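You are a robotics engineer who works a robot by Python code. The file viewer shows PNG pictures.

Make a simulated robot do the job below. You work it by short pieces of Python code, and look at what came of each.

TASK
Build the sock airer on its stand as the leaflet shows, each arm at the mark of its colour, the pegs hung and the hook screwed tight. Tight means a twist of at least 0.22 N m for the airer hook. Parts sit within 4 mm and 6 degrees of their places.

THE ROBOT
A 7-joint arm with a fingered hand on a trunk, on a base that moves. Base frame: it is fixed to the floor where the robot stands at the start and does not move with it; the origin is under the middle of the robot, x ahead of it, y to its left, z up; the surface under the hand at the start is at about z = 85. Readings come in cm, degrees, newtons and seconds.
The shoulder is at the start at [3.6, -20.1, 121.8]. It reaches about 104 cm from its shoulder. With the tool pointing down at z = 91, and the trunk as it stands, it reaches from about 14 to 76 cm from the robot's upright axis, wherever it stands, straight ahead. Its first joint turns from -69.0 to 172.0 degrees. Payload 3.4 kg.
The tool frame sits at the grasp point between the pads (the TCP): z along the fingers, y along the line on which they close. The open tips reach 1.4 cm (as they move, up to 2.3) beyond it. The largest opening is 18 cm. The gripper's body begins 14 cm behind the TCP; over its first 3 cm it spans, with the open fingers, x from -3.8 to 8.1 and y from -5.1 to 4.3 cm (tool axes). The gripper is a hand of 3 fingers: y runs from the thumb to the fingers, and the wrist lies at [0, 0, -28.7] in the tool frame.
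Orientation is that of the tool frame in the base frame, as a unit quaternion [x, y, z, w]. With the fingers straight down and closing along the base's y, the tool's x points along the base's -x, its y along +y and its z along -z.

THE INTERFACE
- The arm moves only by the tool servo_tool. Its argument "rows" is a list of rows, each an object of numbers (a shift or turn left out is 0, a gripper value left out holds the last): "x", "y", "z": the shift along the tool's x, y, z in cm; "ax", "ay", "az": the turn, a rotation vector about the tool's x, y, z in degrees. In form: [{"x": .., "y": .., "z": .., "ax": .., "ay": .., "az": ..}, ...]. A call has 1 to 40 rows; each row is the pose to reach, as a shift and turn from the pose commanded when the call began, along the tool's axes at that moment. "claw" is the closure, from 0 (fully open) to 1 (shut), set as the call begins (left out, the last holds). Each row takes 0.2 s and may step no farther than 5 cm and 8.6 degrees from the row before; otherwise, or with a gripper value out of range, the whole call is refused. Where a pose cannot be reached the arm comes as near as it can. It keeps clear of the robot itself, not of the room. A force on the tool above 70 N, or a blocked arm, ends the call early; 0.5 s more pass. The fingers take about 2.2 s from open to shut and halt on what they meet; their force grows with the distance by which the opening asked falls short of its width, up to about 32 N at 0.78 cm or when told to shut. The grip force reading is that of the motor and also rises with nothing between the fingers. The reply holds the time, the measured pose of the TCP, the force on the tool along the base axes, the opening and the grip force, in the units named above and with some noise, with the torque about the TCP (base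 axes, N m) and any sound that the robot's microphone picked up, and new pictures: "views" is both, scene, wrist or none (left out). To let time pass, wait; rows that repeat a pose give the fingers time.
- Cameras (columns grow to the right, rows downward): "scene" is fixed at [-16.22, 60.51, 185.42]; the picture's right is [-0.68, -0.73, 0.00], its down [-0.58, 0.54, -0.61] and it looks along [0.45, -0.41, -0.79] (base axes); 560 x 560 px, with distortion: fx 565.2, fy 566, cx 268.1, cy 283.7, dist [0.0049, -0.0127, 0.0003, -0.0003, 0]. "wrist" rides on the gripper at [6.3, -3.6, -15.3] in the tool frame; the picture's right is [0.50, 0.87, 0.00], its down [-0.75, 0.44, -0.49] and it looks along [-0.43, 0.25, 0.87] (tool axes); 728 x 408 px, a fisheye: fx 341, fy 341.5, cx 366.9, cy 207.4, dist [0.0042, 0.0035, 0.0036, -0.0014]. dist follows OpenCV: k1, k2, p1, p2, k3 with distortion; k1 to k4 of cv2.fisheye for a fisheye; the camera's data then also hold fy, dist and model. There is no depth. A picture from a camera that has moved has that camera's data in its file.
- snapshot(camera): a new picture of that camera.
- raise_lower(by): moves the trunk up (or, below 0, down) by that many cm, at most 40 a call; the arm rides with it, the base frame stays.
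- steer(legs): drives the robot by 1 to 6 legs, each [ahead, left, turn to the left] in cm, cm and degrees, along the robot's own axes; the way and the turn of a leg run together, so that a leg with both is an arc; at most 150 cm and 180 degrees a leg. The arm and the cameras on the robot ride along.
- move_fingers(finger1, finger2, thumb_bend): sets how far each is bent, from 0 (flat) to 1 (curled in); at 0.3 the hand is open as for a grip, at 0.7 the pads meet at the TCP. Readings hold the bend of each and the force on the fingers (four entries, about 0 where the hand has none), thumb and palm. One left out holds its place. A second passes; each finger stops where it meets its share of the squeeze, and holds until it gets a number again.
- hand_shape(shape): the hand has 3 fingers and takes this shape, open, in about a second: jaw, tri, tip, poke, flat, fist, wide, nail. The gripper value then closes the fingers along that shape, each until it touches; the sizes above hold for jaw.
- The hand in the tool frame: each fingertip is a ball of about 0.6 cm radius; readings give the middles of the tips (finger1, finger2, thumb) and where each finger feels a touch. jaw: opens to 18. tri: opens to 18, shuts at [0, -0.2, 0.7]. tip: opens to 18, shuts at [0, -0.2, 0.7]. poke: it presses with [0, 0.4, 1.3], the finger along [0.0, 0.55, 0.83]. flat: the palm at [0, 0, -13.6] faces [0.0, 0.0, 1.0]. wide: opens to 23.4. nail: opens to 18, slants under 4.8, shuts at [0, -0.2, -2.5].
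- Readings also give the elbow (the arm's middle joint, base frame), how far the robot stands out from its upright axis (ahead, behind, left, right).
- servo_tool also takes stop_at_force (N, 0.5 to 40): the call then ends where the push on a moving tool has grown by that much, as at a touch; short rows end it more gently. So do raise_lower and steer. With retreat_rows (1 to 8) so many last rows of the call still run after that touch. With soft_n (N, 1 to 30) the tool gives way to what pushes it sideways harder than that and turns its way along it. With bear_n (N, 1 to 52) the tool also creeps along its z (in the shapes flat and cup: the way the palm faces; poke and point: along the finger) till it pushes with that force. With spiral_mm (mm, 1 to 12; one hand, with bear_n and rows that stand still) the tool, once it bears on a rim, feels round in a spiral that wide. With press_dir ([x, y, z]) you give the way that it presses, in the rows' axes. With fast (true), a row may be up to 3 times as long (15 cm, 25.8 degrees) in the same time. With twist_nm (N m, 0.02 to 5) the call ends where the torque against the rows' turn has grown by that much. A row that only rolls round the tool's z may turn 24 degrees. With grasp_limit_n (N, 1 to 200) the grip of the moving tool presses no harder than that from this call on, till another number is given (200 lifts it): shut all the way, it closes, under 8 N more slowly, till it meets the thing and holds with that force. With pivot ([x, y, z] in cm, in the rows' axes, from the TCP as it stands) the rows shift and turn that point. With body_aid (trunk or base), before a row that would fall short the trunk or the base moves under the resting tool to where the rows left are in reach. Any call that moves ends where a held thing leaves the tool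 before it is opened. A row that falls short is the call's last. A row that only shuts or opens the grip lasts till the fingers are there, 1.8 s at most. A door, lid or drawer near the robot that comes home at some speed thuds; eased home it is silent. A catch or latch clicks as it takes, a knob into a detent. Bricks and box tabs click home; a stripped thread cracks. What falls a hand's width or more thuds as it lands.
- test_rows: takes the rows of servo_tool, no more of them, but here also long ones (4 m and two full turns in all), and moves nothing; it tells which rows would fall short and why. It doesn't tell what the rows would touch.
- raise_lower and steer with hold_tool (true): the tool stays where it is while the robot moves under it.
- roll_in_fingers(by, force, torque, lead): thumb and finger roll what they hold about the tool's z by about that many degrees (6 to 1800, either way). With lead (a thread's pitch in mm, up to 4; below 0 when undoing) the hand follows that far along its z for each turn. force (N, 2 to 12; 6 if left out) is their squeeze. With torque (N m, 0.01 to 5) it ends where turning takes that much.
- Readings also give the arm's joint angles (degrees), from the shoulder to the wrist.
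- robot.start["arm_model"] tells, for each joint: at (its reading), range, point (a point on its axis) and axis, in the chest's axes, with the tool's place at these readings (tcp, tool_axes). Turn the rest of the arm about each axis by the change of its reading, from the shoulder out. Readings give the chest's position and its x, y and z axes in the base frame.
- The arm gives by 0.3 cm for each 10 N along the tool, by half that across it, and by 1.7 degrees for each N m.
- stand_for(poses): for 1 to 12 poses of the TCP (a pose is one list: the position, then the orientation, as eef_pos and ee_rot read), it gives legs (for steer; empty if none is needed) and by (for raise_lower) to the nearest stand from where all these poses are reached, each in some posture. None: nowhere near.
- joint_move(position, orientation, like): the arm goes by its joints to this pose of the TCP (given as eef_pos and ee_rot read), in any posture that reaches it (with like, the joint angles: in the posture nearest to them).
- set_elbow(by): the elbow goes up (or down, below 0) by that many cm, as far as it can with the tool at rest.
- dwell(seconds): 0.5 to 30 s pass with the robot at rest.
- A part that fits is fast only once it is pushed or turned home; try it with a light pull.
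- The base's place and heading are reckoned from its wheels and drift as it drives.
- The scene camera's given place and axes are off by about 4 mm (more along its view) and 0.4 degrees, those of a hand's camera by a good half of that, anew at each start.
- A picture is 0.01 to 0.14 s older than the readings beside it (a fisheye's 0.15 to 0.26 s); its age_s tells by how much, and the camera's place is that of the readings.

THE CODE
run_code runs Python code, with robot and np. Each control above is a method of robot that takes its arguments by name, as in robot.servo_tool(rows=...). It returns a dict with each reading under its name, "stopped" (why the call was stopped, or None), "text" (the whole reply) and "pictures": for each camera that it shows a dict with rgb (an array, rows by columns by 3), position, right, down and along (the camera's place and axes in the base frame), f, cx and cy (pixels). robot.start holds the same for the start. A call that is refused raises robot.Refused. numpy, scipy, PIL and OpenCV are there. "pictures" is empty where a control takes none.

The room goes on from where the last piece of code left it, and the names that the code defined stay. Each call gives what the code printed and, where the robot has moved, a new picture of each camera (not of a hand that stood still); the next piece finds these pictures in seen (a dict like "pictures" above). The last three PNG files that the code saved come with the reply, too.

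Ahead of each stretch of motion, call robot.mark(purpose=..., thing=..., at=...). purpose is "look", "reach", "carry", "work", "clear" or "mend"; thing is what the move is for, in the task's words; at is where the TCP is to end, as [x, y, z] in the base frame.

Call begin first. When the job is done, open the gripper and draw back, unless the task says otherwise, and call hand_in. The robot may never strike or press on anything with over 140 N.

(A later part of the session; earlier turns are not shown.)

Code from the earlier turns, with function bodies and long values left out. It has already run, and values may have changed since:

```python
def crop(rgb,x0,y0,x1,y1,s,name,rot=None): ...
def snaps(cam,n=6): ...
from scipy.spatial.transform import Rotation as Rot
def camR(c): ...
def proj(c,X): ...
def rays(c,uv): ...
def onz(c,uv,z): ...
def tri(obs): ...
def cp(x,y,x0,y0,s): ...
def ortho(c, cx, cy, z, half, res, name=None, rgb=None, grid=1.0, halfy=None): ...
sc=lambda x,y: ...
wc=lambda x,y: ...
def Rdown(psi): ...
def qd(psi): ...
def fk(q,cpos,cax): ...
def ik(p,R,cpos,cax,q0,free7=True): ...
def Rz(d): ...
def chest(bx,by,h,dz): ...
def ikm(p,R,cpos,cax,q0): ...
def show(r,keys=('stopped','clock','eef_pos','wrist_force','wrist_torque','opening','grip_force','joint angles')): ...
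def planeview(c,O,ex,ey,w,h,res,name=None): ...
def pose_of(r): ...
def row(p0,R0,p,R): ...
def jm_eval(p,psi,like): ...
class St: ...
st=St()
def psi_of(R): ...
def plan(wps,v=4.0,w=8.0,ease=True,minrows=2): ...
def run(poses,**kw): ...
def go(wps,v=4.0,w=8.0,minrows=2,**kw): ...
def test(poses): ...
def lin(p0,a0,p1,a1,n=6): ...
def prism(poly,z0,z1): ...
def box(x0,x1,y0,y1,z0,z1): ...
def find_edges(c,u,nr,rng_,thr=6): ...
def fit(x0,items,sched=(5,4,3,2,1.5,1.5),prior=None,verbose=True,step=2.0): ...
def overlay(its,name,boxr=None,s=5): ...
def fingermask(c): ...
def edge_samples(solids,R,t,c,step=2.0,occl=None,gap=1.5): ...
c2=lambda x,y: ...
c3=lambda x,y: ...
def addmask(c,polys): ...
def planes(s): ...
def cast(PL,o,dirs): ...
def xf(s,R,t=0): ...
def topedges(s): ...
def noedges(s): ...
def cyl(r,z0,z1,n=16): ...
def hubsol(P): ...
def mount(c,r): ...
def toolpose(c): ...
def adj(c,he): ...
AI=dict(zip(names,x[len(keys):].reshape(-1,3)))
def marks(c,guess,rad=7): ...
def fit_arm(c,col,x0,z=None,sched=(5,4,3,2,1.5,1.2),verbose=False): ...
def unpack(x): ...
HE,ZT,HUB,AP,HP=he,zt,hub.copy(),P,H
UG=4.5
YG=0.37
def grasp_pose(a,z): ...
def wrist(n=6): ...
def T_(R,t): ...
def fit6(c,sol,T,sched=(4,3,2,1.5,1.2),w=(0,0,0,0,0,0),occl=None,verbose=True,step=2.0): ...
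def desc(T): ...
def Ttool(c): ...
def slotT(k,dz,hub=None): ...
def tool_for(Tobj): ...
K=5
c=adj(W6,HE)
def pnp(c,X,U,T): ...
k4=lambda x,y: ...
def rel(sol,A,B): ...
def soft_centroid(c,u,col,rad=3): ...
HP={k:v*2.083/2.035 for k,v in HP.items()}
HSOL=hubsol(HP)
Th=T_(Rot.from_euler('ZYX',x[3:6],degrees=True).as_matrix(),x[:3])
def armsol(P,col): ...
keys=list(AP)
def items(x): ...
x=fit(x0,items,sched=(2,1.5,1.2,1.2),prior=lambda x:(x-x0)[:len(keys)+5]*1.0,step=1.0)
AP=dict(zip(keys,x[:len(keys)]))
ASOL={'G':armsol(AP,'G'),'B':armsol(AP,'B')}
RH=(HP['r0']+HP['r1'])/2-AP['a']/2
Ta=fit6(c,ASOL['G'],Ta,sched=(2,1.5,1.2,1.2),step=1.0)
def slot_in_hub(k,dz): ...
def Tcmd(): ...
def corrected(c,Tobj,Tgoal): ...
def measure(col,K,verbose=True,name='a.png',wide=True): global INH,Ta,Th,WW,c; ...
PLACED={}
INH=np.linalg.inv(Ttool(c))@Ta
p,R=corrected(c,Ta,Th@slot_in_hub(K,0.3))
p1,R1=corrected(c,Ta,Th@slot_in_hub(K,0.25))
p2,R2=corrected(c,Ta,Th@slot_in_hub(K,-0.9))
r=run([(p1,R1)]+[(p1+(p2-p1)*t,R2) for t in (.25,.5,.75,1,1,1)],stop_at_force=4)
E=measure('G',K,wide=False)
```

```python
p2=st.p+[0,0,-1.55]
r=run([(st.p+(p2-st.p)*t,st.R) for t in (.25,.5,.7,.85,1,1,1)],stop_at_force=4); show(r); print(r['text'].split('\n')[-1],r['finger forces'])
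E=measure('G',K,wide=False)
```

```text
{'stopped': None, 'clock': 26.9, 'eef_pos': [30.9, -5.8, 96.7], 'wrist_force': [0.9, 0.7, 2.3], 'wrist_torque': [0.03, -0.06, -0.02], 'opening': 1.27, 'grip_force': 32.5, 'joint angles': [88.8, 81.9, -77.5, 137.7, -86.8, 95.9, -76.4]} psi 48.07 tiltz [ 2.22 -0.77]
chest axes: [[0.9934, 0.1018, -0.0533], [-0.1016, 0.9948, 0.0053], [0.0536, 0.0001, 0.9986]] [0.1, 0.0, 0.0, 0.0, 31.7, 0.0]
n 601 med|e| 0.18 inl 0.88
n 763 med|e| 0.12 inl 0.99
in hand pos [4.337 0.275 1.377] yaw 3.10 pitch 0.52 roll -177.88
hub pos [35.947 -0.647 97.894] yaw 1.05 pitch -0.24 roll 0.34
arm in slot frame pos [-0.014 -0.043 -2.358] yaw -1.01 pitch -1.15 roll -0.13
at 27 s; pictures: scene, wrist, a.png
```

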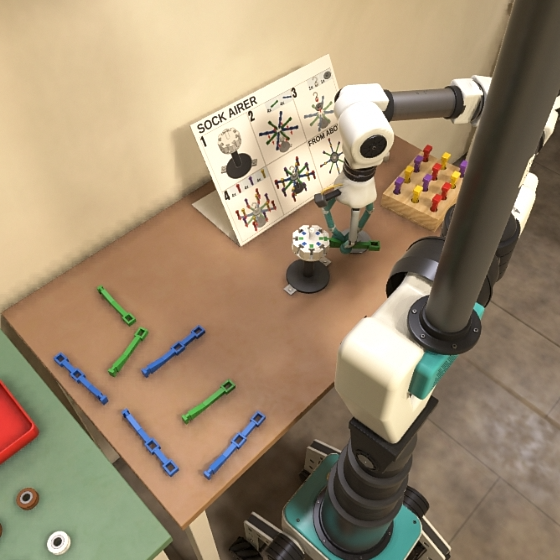

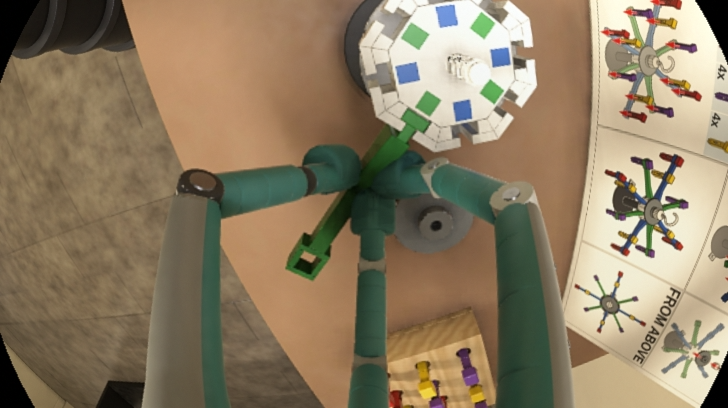

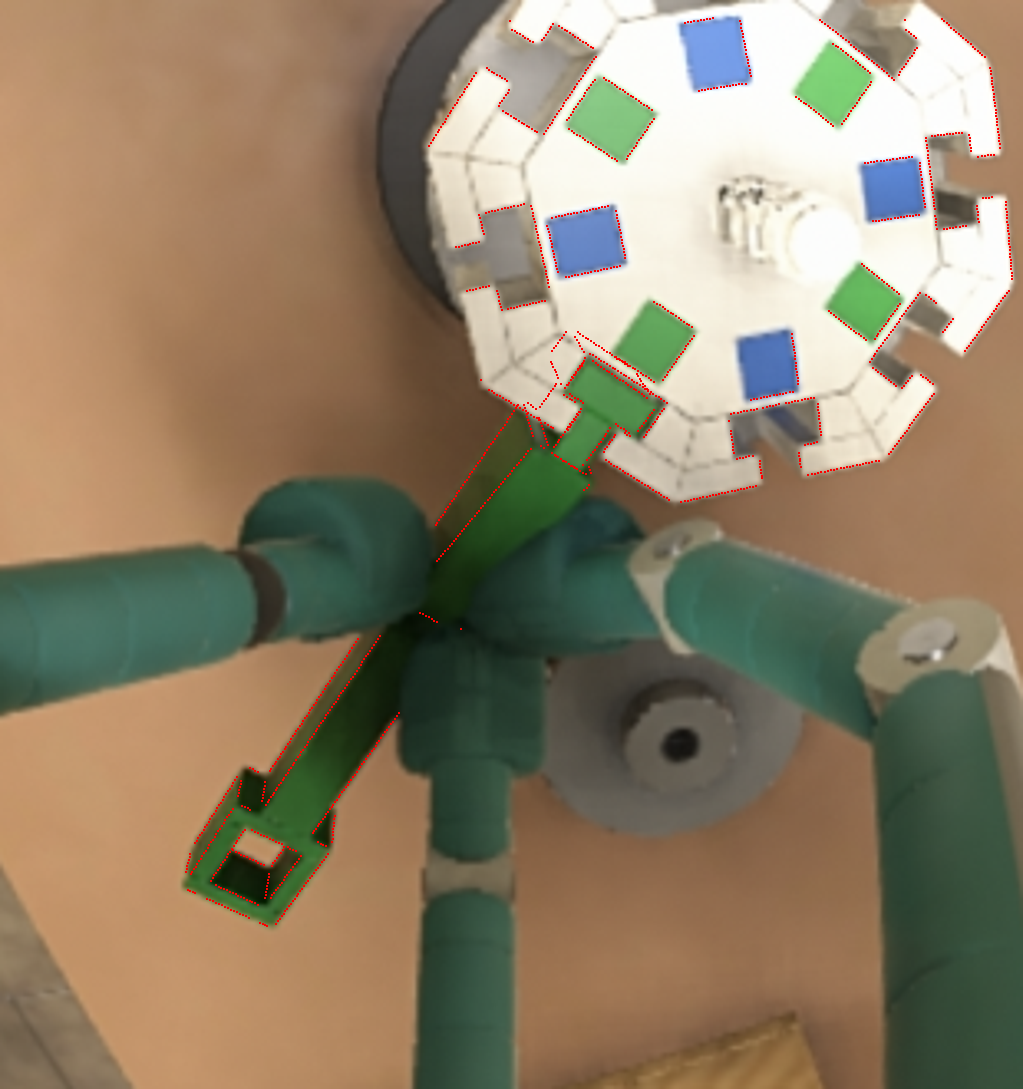

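```python
PLACED[K]=('G',slot_in_hub(K,-2.3))
robot.mark(purpose='clear',thing='green arm',at=(st.p+[0,0,6]).tolist())
r=run([(st.p+0.1*st.R[:,1],st.R),(st.p+0.2*st.R[:,1],st.R),(st.p+0.25*st.R[:,1],st.R)],claw=0.84,views='none'); show(r); print(r['fingertips'],r['finger forces'])
r=go([(st.p+[0,0,6],Rdown(48))],v=2.5,w=2); show(r)
crop(r['pictures']['wrist']['rgb'],270,0,520,290,4,'a.png')
```

```text
{'stopped': None, 'clock': 28.9, 'eef_pos': [31.03, -5.88, 96.78], 'wrist_force': [-0.2, -1.7, -0.2], 'wrist_torque': [0.04, -0.02, -0.05], 'opening': 3.02, 'grip_force': 0.0, 'joint angles': [88.7, 82.0, -77.5, 137.3, -86.9, 95.9, -76.9]} psi 48.07 tiltz [ 2.01 -0.86]
[[1.83, 1.1, 0.71], [-1.81, 0.98, 0.79], [-0.02, -2.05, 0.7]] [2.1, 0.1, 0.0, 0.1, 0.1, 0.0]
{'stopped': None, 'clock': 30.2, 'eef_pos': [31.13, -5.82, 102.77], 'wrist_force': [0.1, 1.1, 0.4], 'wrist_torque': [-0.01, 0.0, 0.01], 'opening': 3.08, 'grip_force': 0.0, 'joint angles': [95.8, 79.8, -74.9, 133.7, -77.8, 102.7, -76.9]} psi 47.90 tiltz [ 0.5  -0.28]
Traceback (most recent call last):
  File "code41", line 6, in <module>
    crop(r['pictures']['wrist']['rgb'],270,0,520,290,4,'a.png')
         ~~~~~~~~~~~~~^^^^^^^^^
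KeyError: 'wrist'
at 30 s; pictures: scene, wrist
```

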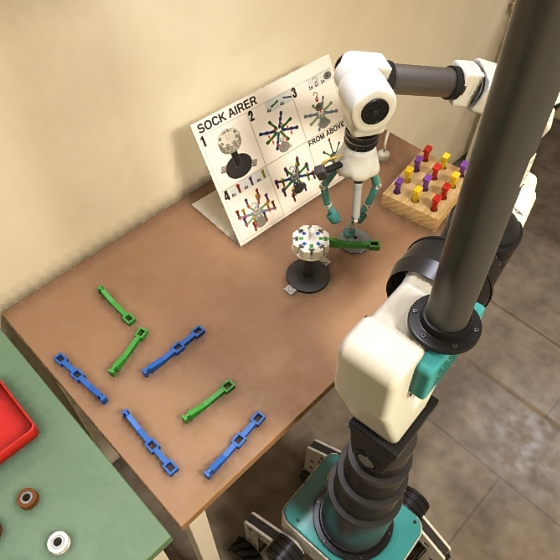

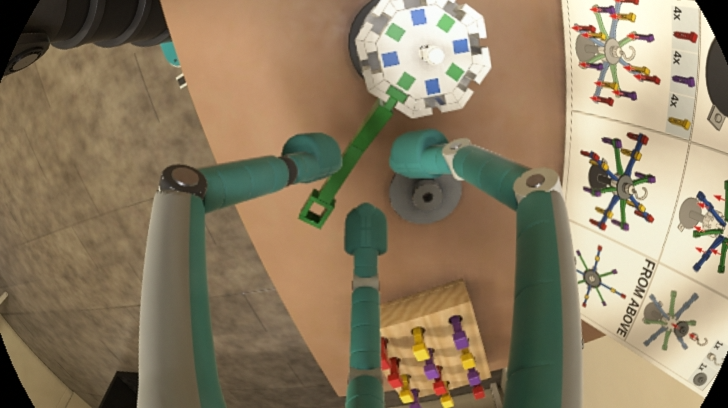

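```python
def check_placed(ks,name='a.png'):
    global Th,c,WW
    WW=wrist(); c=adj(WW,HE)
    occ=[s for k,(cl,Tk) in PLACED.items() for s in rel(ASOL[cl],Tk,np.eye(4))]
    Th=fit6(c,HSOL,Th,occl=occ,w=(0,0,0,3,3,0),sched=(6,4,3,2,1.5,1.2),step=1.5); print('hub',desc(Th)); its=[(HSOL,Th[:3,:3],Th[:3,3],c,occ)]
    for k in ks:
        cl,Tk=PLACED[k]; oc=rel(HSOL,np.eye(4),Tk)
        T=fit6(c,ASOL[cl],Th@Tk,occl=oc,step=1.0,w=(1,1,1,.3,.3,.1)); print(k,desc(np.linalg.inv(Th@slot_in_hub(k,0))@T)); its.append((ASOL[cl],T[:3,:3],T[:3,3],c,oc))
    overlay(its,name)
check_placed([5])
```

```text
n 607 med|e| 0.12 inl 0.98
hub pos [35.912 -0.634 98.248] yaw 1.00 pitch -0.20 roll 0.37
n 427 med|e| 0.17 inl 0.93
5 pos [ 0.041  0.034 -2.047] yaw -0.06 pitch -2.57 roll -0.49
at 30 s; pictures: a.png
```

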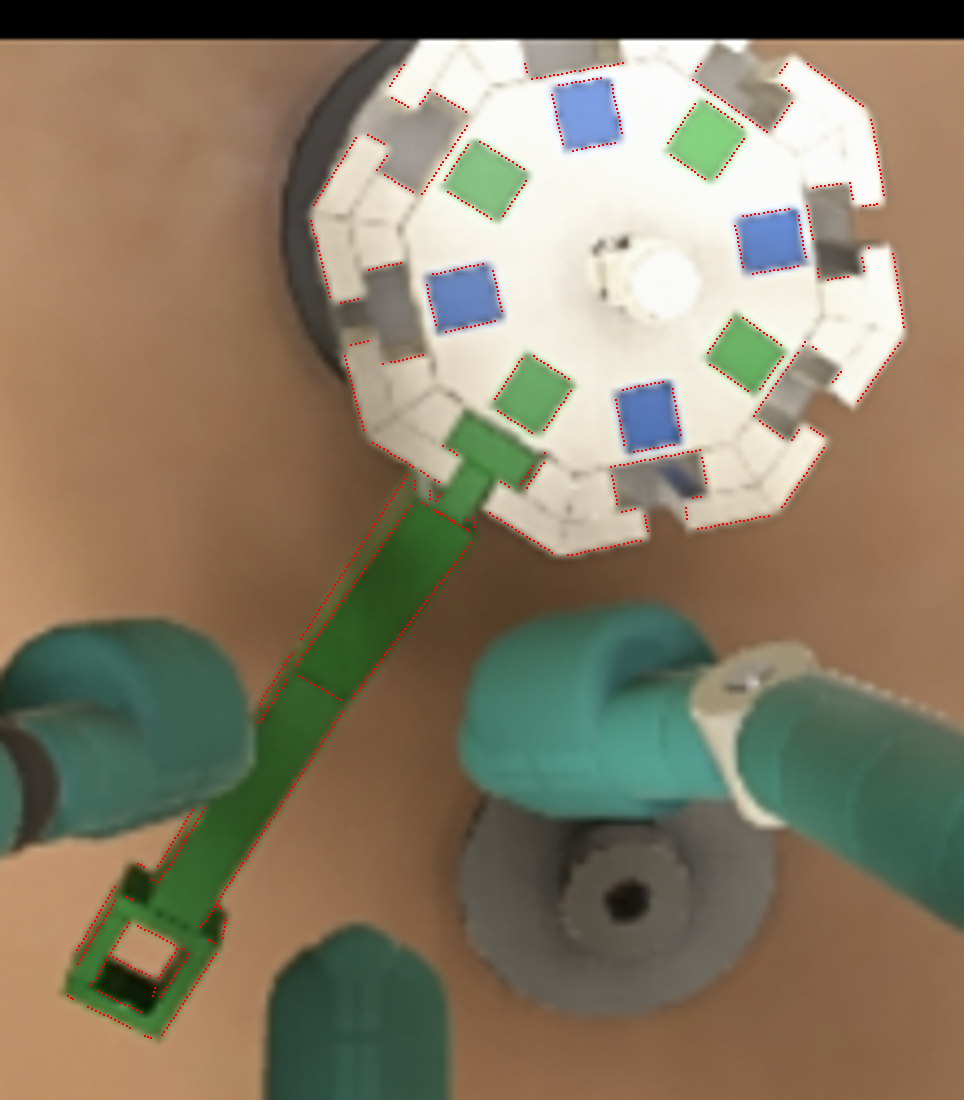

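```python
PLACED[5]=('G',slot_in_hub(5,-2.1)@T_(Rot.from_euler('y',-2.5,degrees=True).as_matrix(),[0,0,0]))
INH0=INH.copy(); HUBZ=97.87; Th[2,3]=HUBZ
def tail(poses,d=(0.45,0.12)):
    """end a path with a slow vertical settle, so the picture is sharp and true sideways"""
    p,R=poses[-1]; return poses[:-1]+[(p+[0,0,k],R) for k in d]+[(p,R)] if len(poses)>1 else poses
def turn_wps(p0,a0,p1,a1):
    n=int(abs(a1-a0)//120)+1
    return [(np.array(p0)+(np.array(p1)-np.array(p0))*t,Rdown(a0+(a1-a0)*t)) for t in np.linspace(0,1,n+1)[1:]]
def unwrap_now():
    # tool yaw on the branch that fits joint 7 (about 430 at joint 7 = -70)
    a=psi_of(st.R); ref=350-st.r['joint angles'][6]; return a+360*np.round((ref-a)/360)
def spline(wps,v=4.0,w=8.0,rnd=2):
    """rows through way points with rounded corners"""
    ps=plan(wps,v,w); P=np.array([st.p]+[a for a,b in ps])
    for i in range(rnd): P[1:-1]=0.25*P[:-2]+0.5*P[1:-1]+0.25*P[2:]
    return [(P[i+1],b) for i,(a,b) in enumerate(ps)]
def hover_arm(k,psi_un,ug):
    global UG; UG=ug
    p,R=grasp_pose(AI[k],85.25+1.45); h=p+[0,0,4.5]; a0=unwrap_now(); a1=psi_of(R)+360*np.round((psi_un-psi_of(R))/360)
    robot.mark(purpose='reach',thing=('green' if k[0]=='G' else 'blue')+' arm',at=p.tolist())
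    mid=st.p+(h-st.p)*0.55; mid[2]=max(st.p[2],103.5) if st.p[1]<14 else (st.p[2]+h[2])/2+1; am=a0+(a1-a0)*0.6
    ps=spline(turn_wps(st.p,a0,mid,am)+turn_wps(mid,am,h+[0,0,2.0],a1)+[(h+[0,0,.5],R)],rnd=1)+[(h+[0,0,.12],R),(h,R)]
    t=test(ps); print(t)
    if 'every' not in t: return
    r=run(ps,claw=0.78); show(r); return look_arm(k)
def look_arm(k):
    global WW,c,GP
    WW=wrist(); c=adj(WW,HE); a=AI[k]; S=ASOL[k[0]]
    best=None
    for dx,dy in ((0,0),(.3,0),(-.3,0),(0,.3),(0,-.3)):
        x=fit([a[0]+dx,a[1]+dy,a[2],85.25],lambda x:[(S,Rz(x[2]),np.array([x[0],x[1],x[3]]),c)],sched=(6,4,3,2,1.5,1.2),verbose=False,prior=lambda x:[(x[3]-85.25)*2])
        q=quality(c,S,T_(Rz(x[2]),[x[0],x[1],x[3]]))
        if best is None or q>best[0]: best=(q,x)
        if q>0.8: break
    q,x=best; print(k,'was',a,'now',x,'quality %.2f'%q); AI[k]=x[:3]
    overlay([(S,Rz(x[2]),np.array([x[0],x[1],x[3]]),c)],'a.png',s=4)
    GP=(k,x); return q
def quality(c,sol,T,occl=None):
    A,B,Fr,u,nr=edge_samples(sol,T[:3,:3],T[:3,3],c,2.0,occl); m,ok,g=find_edges(c,u,nr,1.5)
    return np.mean(ok&(np.linalg.norm(m-u,axis=1)<0.7))
hover_arm('B1',452,4.8)
```

```text
every row is in reach
{'stopped': None, 'clock': 33.4, 'eef_pos': [40.83, 36.67, 91.16], 'wrist_force': [0.0, -0.2, 0.3], 'wrist_torque': [0.0, 0.03, 0.04], 'opening': 4.09, 'grip_force': 0.0, 'joint angles': [90.6, 7.3, -89.2, 88.7, -92.7, 90.7, -94.9]} psi 92.11 tiltz [ 0.   -0.16]
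B1 was [40.199 41.488 92.302] now [40.271 41.667 92.398 84.94 ] quality 0.89
at 33 s; pictures: scene, wrist, a.png
```

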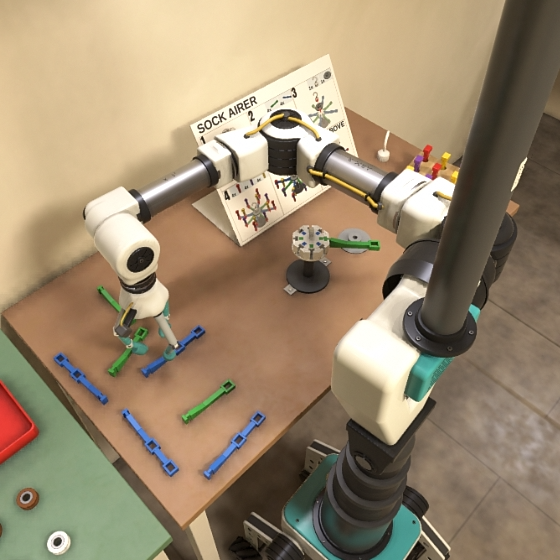

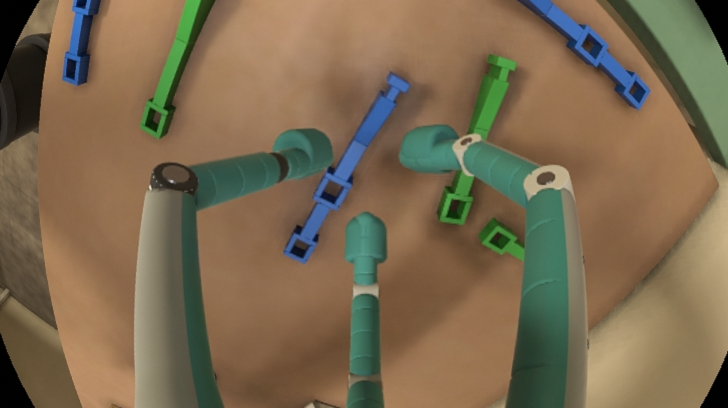

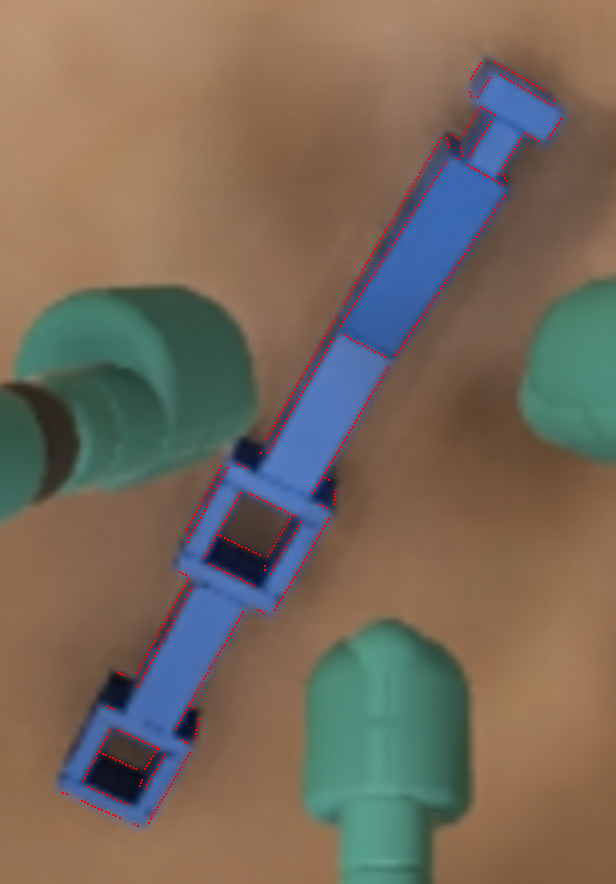

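```python
def pick_arm(zg=86.66,yg=0.42):
    global YG; YG=yg
    k,x=GP; p,R=grasp_pose(x[:3],zg)
    z0=st.p[2]-zg
    r=run([(p+[0,0,z0-1.0],R),(p+[0,0,2.2],R)],views='none')
    r=run([(p+[0,0,d],R) for d in (1.7,1.2,0.7,0.3,0.08,0)],stop_at_force=6); show(r); print(r['finger forces'])
    if r['stopped']: return False
    r=run([(p,R)],claw=1.0); print({a:r[a] for a in ('opening','fingertips','finger forces','wrist_force')})
    return 0.9<r['opening']<1.6
def carry_arm(col,K,psi_un):
    global INH,Th
    INH=INH0.copy(); INH[0,3]=UG-0.14; Th[2,3]=HUBZ
    T=Th@slot_in_hub(K,0.55)@np.linalg.inv(INH); p,R=T[:3,3],T[:3,:3]
    robot.mark(purpose='carry',thing=('green' if col=='G' else 'blue')+' arm',at=(p-[0,0,2.75]).tolist())
    a0=unwrap_now(); a1=psi_of(R)+360*np.round((psi_un-psi_of(R))/360)
    up=st.p+[0,0,4.0]; top=p+[0,0,3.4]; mid=up+(top-up)*0.5; mid[2]=103.3; am=a0+(a1-a0)*0.6
    ps=spline([(up,st.R)]+turn_wps(up,a0,mid,am)+turn_wps(mid,am,top,a1)+[(p+[0,0,0.7],R)],v=3.6,rnd=1)+[(p+[0,0,.25],R),(p+[0,0,.05],R),(p,R)]
    t=test(ps); print(t)
    if 'every' not in t: return
    r=run(ps); show(r); print(r['fingertips'],r['finger forces']); return True
if pick_arm():
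    K=6
    if carry_arm('B',K,451): E=measure('B',K)
```

```text
{'stopped': None, 'clock': 36.1, 'eef_pos': [40.8, 36.89, 86.72], 'wrist_force': [-0.7, 0.0, -0.6], 'wrist_torque': [-0.02, 0.0, -0.03], 'opening': 4.09, 'grip_force': 0.0, 'joint angles': [87.2, 7.0, -91.8, 87.7, -95.9, 87.5, -95.4]} psi 92.11 tiltz [0. 0.]
[0.1, 0.0, 0.0, 0.1, 0.0, 0.0]
{'opening': 1.16, 'fingertips': [[0.11, 0.5, 0.52], [-0.21, 0.45, 0.44], [0.0, -1.2, 0.69]], 'finger forces': [22.6, 24.0, 0.0, 0.0, 23.2, 0.0], 'wrist_force': [-0.2, 0.2, -0.4]}
every row is in reach
{'stopped': None, 'clock': 42.2, 'eef_pos': [35.82, -8.1, 99.88], 'wrist_force': [-0.2, 0.0, 0.2], 'wrist_torque': [0.01, -0.01, -0.01], 'opening': 1.3, 'grip_force': 31.8, 'joint angles': [92.3, 80.9, -76.8, 128.0, -84.6, 99.2, -130.9]} psi 94.12 tiltz [ 2.21 -0.49]
[[0.11, 0.5, 0.52], [-0.14, 0.52, 0.38], [0.1, -1.09, 0.44]] [39.8, 40.2, 0.0, 0.1, 32.3, 0.1]
n 865 med|e| 0.22 inl 0.88
n 628 med|e| 0.13 inl 0.99
in hand pos [ 4.732 -0.072  1.127] yaw 1.81 pitch 1.34 roll -178.19
hub pos [35.977 -0.569 97.959] yaw 1.00 pitch 0.02 roll 0.47
arm in slot frame pos [0.009 0.604 0.889] yaw 1.30 pitch -0.31 roll -0.34
at 42 s; pictures: scene, wrist, a.png
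```

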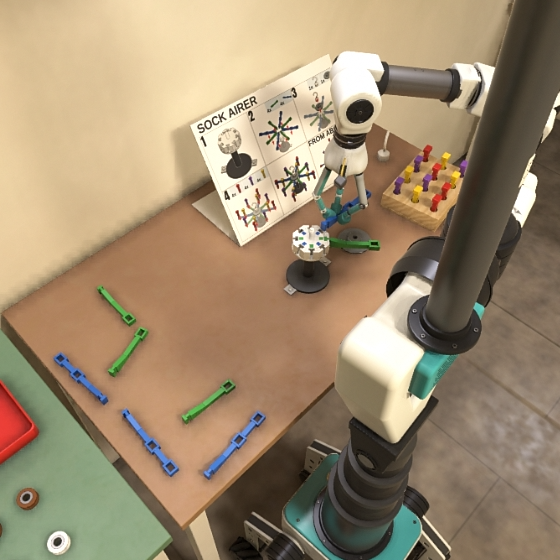

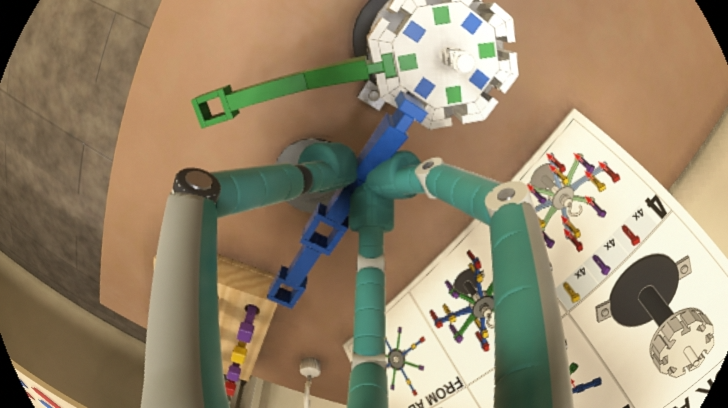

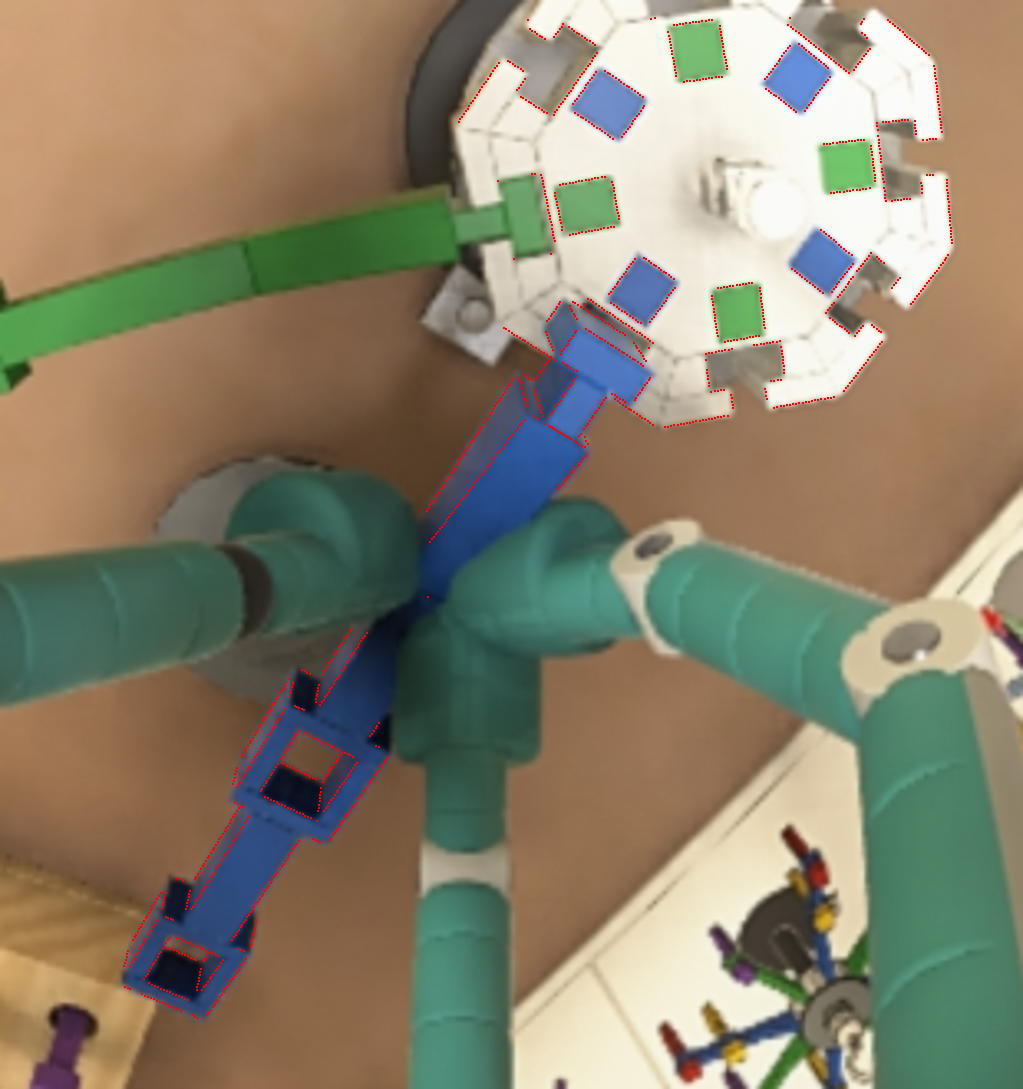

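```python
def align(col,K,dz=0.25):
    p,R=corrected(c,Ta,Th@slot_in_hub(K,dz))
    r=run(plan([(p+[0,0,.08],R)],v=0.8,w=2)+[(p+[0,0,.02],R),(p,R)]); show(r)
    return measure(col,K,wide=False)
E=align('B',K)
overlay([(ASOL['B'],Ta[:3,:3],Ta[:3,3],c)],'b.png',s=5)
```

```text
{'stopped': None, 'clock': 43.3, 'eef_pos': [36.47, -7.95, 99.21], 'wrist_force': [-0.4, 0.2, -0.9], 'wrist_torque': [0.0, -0.01, -0.02], 'opening': 1.29, 'grip_force': 32.2, 'joint angles': [91.6, 80.4, -77.2, 127.2, -85.4, 98.5, -130.2]} psi 92.91 tiltz [ 2.2  -0.35]
n 831 med|e| 0.19 inl 0.91
n 627 med|e| 0.11 inl 0.99
in hand pos [ 4.683 -0.069  1.195] yaw 1.80 pitch 1.19 roll -178.13
hub pos [36.008 -0.569 97.903] yaw 1.06 pitch 0.03 roll 0.52
arm in slot frame pos [-0.019 -0.054  0.187] yaw 0.21 pitch -0.20 roll -0.27
at 43 s; pictures: scene, wrist, a.png, b.png
```

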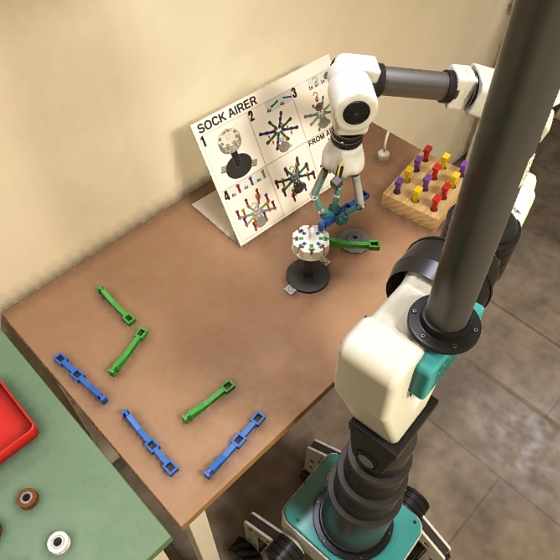

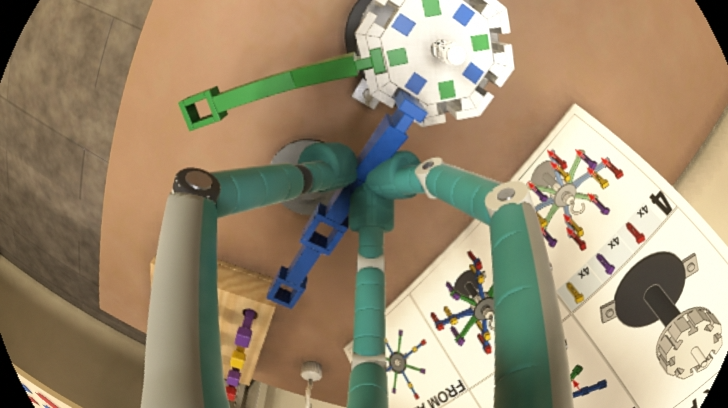

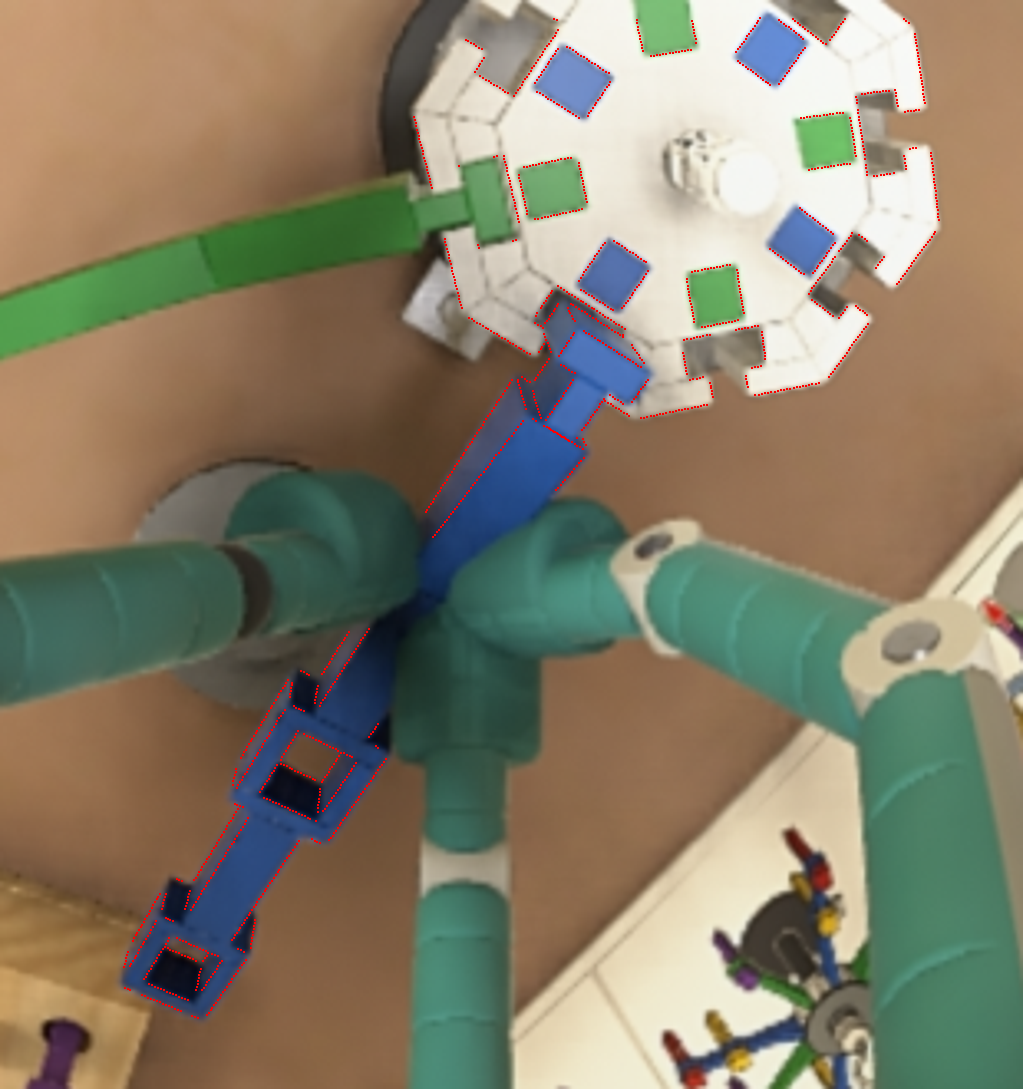

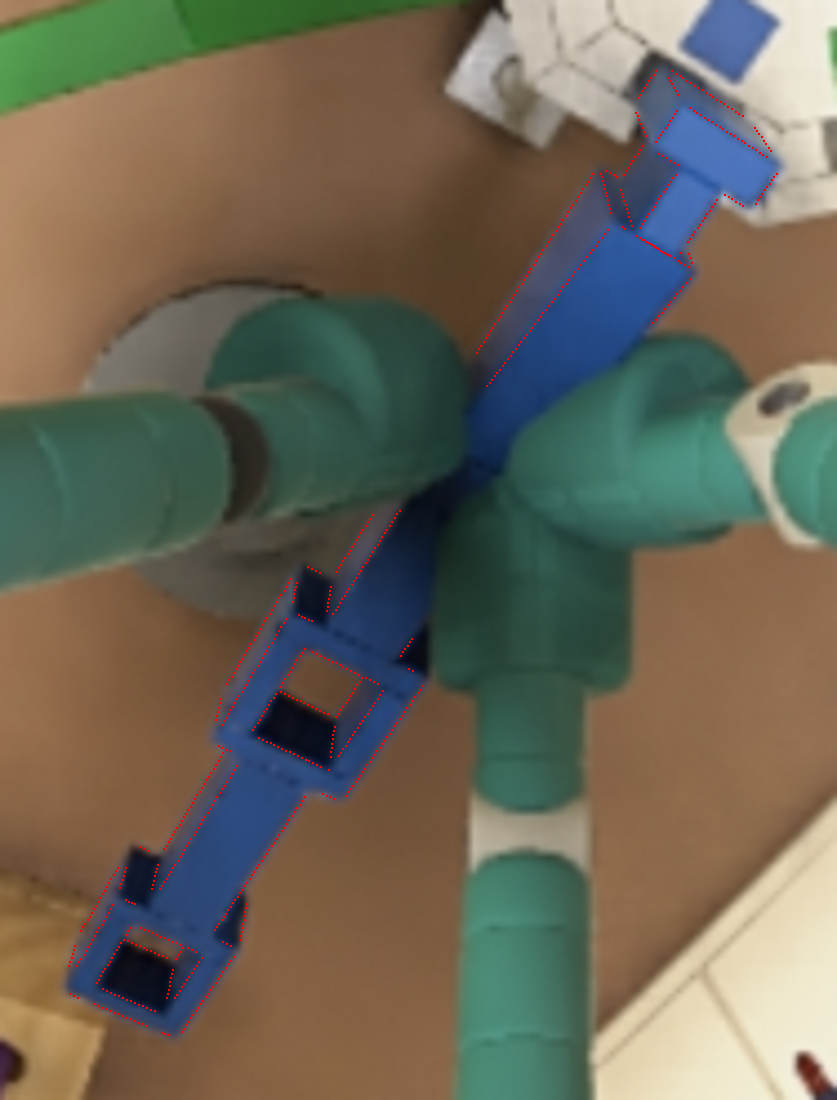

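```python
def insert(col,K,dy=-0.03):
    G=lambda dz: corrected(c,Ta,Th@slot_in_hub(K,dz)@T_(np.eye(3),[0,dy,0]))
    r=run([G(d) for d in (0.1,-0.25,-0.65,-1.1,-1.6,-2.0,-2.22,-2.3,-2.3)],stop_at_force=5); show(r)
    return measure(col,K,wide=False)
E=insert('B',K)
```

```text
{'stopped': None, 'clock': 45.4, 'eef_pos': [36.42, -7.95, 96.81], 'wrist_force': [0.1, -0.6, 0.9], 'wrist_torque': [0.03, -0.01, 0.02], 'opening': 1.29, 'grip_force': 32.4, 'joint angles': [89.0, 80.5, -78.6, 127.5, -88.0, 96.1, -129.7]} psi 92.34 tiltz [ 1.88 -0.69]
n 785 med|e| 0.20 inl 0.92
n 665 med|e| 0.12 inl 0.98
in hand pos [ 4.828 -0.156  0.776] yaw 1.20 pitch 3.52 roll -178.58
hub pos [36.005 -0.501 97.997] yaw 1.09 pitch 0.24 roll 0.66
arm in slot frame pos [ 0.147  0.012 -1.856] yaw 0.32 pitch -2.13 roll -0.44
at 45 s; pictures: scene, wrist, a.png
```

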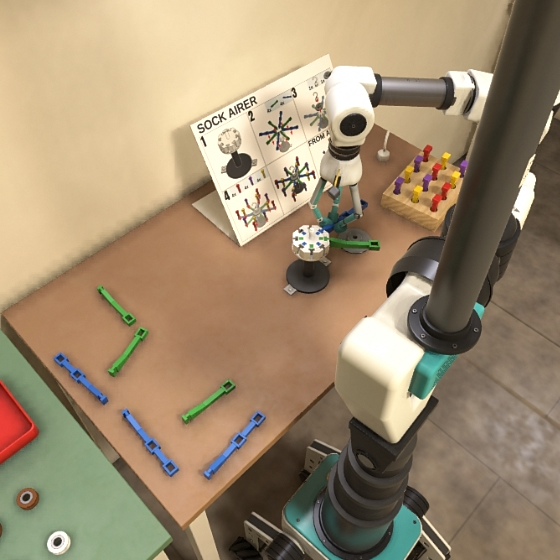

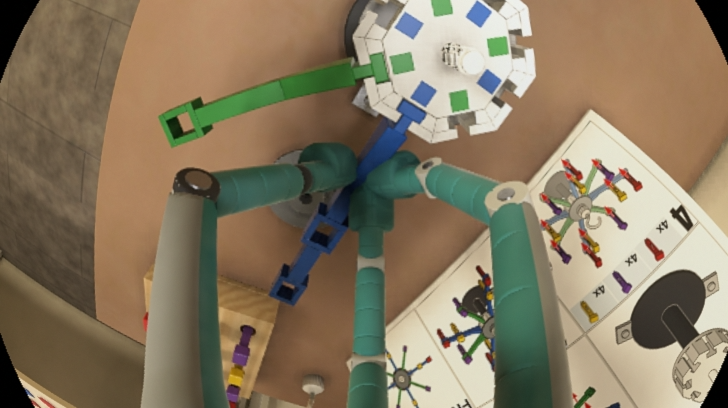

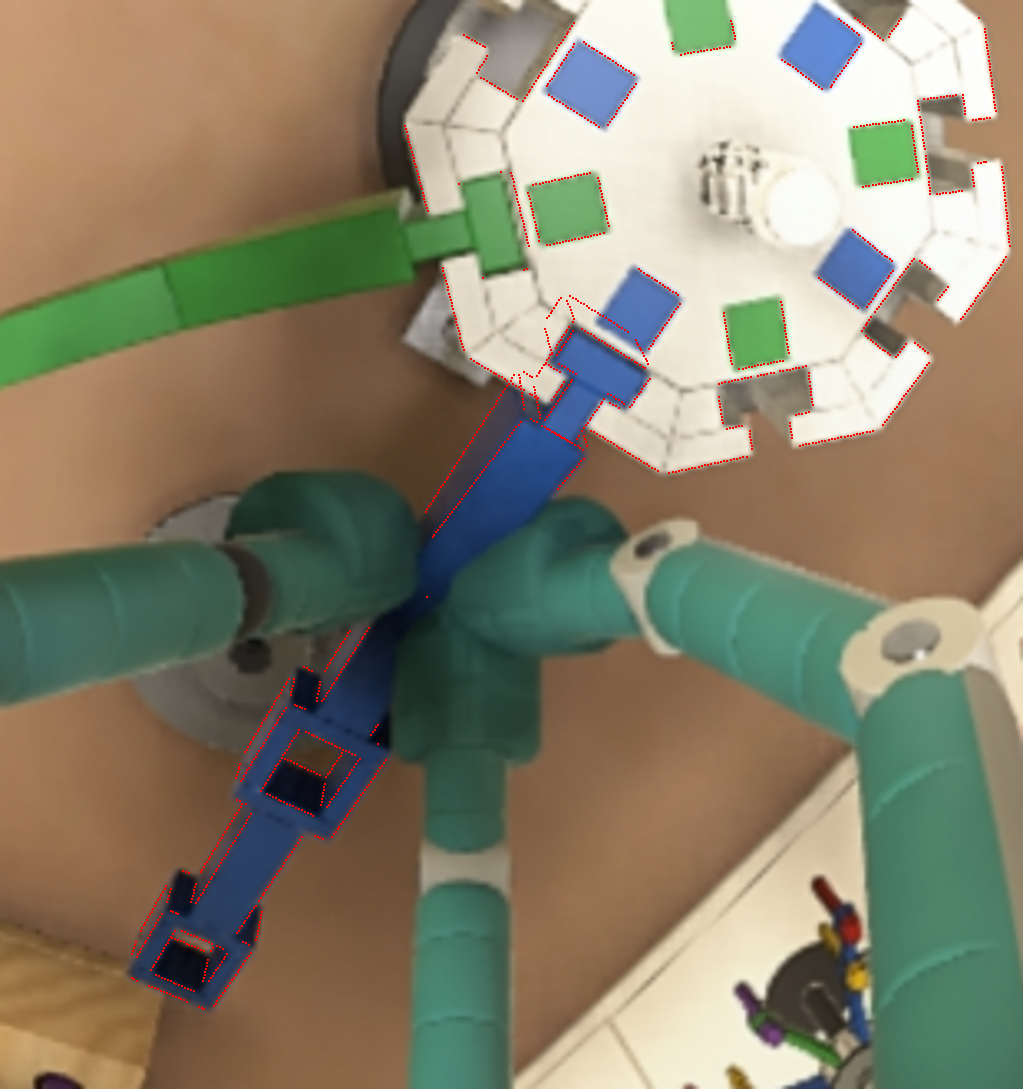

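```python
def seated(col,K):
    global Ta
    T0_=Th@slot_in_hub(K,-2.15)@T_(Rot.from_euler('y',-1.5,degrees=True).as_matrix(),[0,0,0])
    Ta=fit6(c,ASOL[col],T0_,occl=rel(HSOL,Th,T0_),sched=(4,3,2,1.5,1.2,1.2),step=1.0,w=(3,3,1,.5,.3,.1))
    E=np.linalg.inv(Th@slot_in_hub(K,0))@Ta; print('seated?',desc(E),'q %.2f'%quality(c,ASOL[col],Ta,rel(HSOL,Th,Ta))); return E
E=seated('B',K)
crop(WW['rgb'],340,30,470,160,8,'a.png')
```

```text
n 707 med|e| 0.15 inl 0.94
seated? pos [-0.003 -0.043 -2.127] yaw 0.25 pitch -1.63 roll -0.37 q 0.89
at 45 s; pictures: a.png
```

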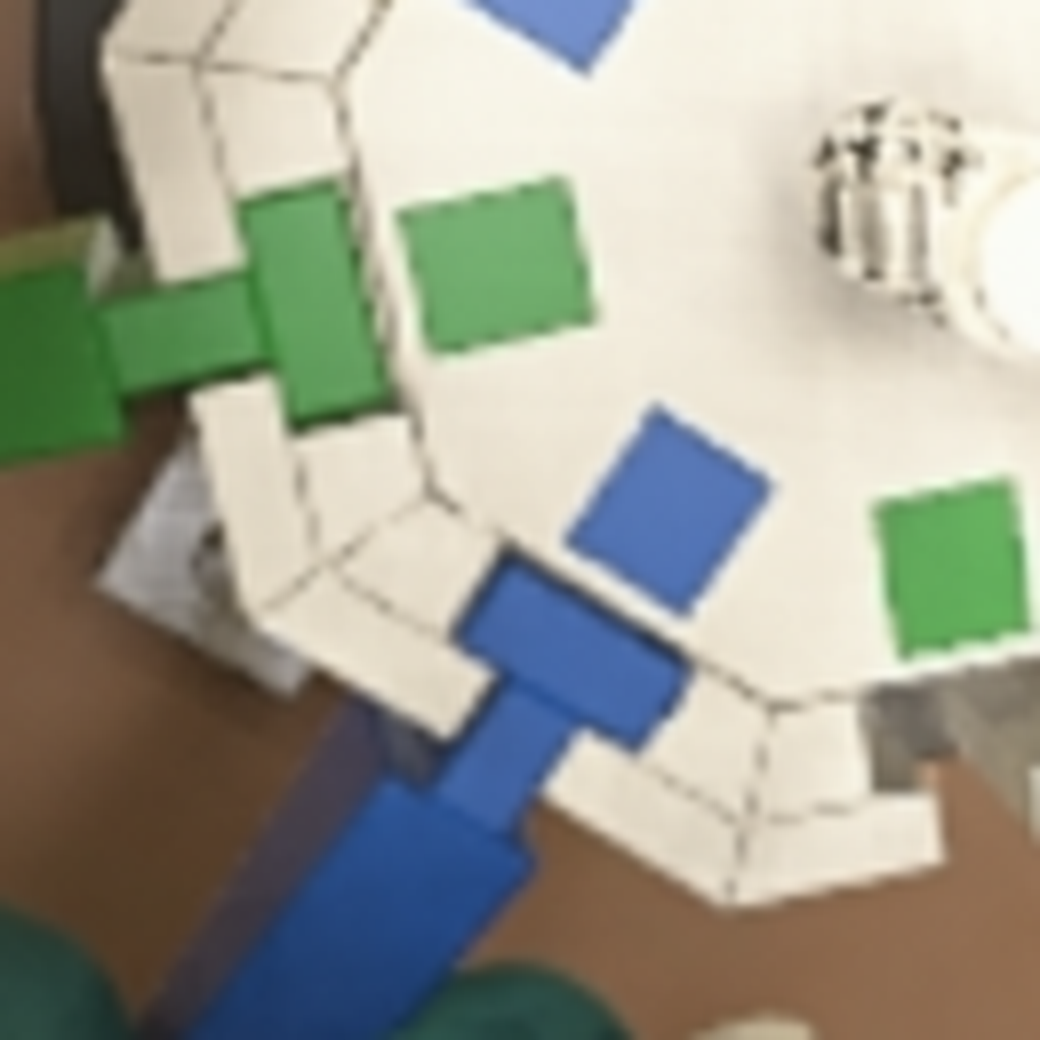

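```python
def release_arm(col,K):
    PLACED[K]=(col,slot_in_hub(K,-2.12)@T_(Rot.from_euler('y',-2.5,degrees=True).as_matrix(),[0,0,0]))
    robot.mark(purpose='clear',thing=('green' if col=='G' else 'blue')+' arm',at=(st.p+[0,0,6]).tolist())
    r=run([(st.p+0.1*st.R[:,1],st.R),(st.p+0.2*st.R[:,1],st.R),(st.p+0.22*st.R[:,1],st.R)],claw=0.85,views='none'); print(r['opening'],r['finger forces'],r['wrist_force'])
    if r['opening']<2.3: r=run([(st.p,st.R)]); print(r['opening'])
    R=Rdown(psi_of(st.R))
    r=run([(st.p+[0,0,1.0],st.R),(st.p+[0,0,3.2],R),(st.p+[0,0,5.6],R),(st.p+[0,0,6.8],R)]); show(r)
INH0=T_(Rot.from_euler('ZYX',[1.9,0.4,-177.9],degrees=True).as_matrix(),[4.68,0.03,1.3])
release_arm('B',6)
check_placed([6],'b.png')
hover_arm('B2',457,4.8)
```

```text
2.82 [0.1, 0.0, 0.0, 0.0, 0.1, 0.0] [0.9, 0.0, -0.2]
{'stopped': None, 'clock': 48.4, 'eef_pos': [36.56, -7.94, 103.43], 'wrist_force': [-0.3, -0.4, -0.8], 'wrist_torque': [0.02, -0.02, 0.04], 'opening': 2.81, 'grip_force': 0.0, 'joint angles': [93.8, 78.1, -72.9, 123.6, -80.2, 104.7, -129.9]} psi 92.59 tiltz [ 0.24 -0.08]
n 499 med|e| 0.10 inl 0.99
hub pos [35.858 -0.511 98.182] yaw 1.06 pitch 0.32 roll 0.61
n 505 med|e| 0.15 inl 0.94
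6 pos [-0.005 -0.044 -2.105] yaw -0.04 pitch -2.16 roll -1.26
every row is in reach
{'stopped': None, 'clock': 53.2, 'eef_pos': [17.22, 40.7, 90.98], 'wrist_force': [-0.2, 0.5, 0.0], 'wrist_torque': [-0.02, -0.01, -0.02], 'opening': 4.08, 'grip_force': 0.1, 'joint angles': [95.6, -11.1, -94.4, 107.2, -89.3, 84.9, -63.5]} psi 97.54 tiltz [ 0.25 -0.06]
B2 was [16.199 45.479 97.467] now [15.855 45.566 97.312 85.213] quality 0.87
at 53 s; pictures: scene, wrist, b.png, a.png
```

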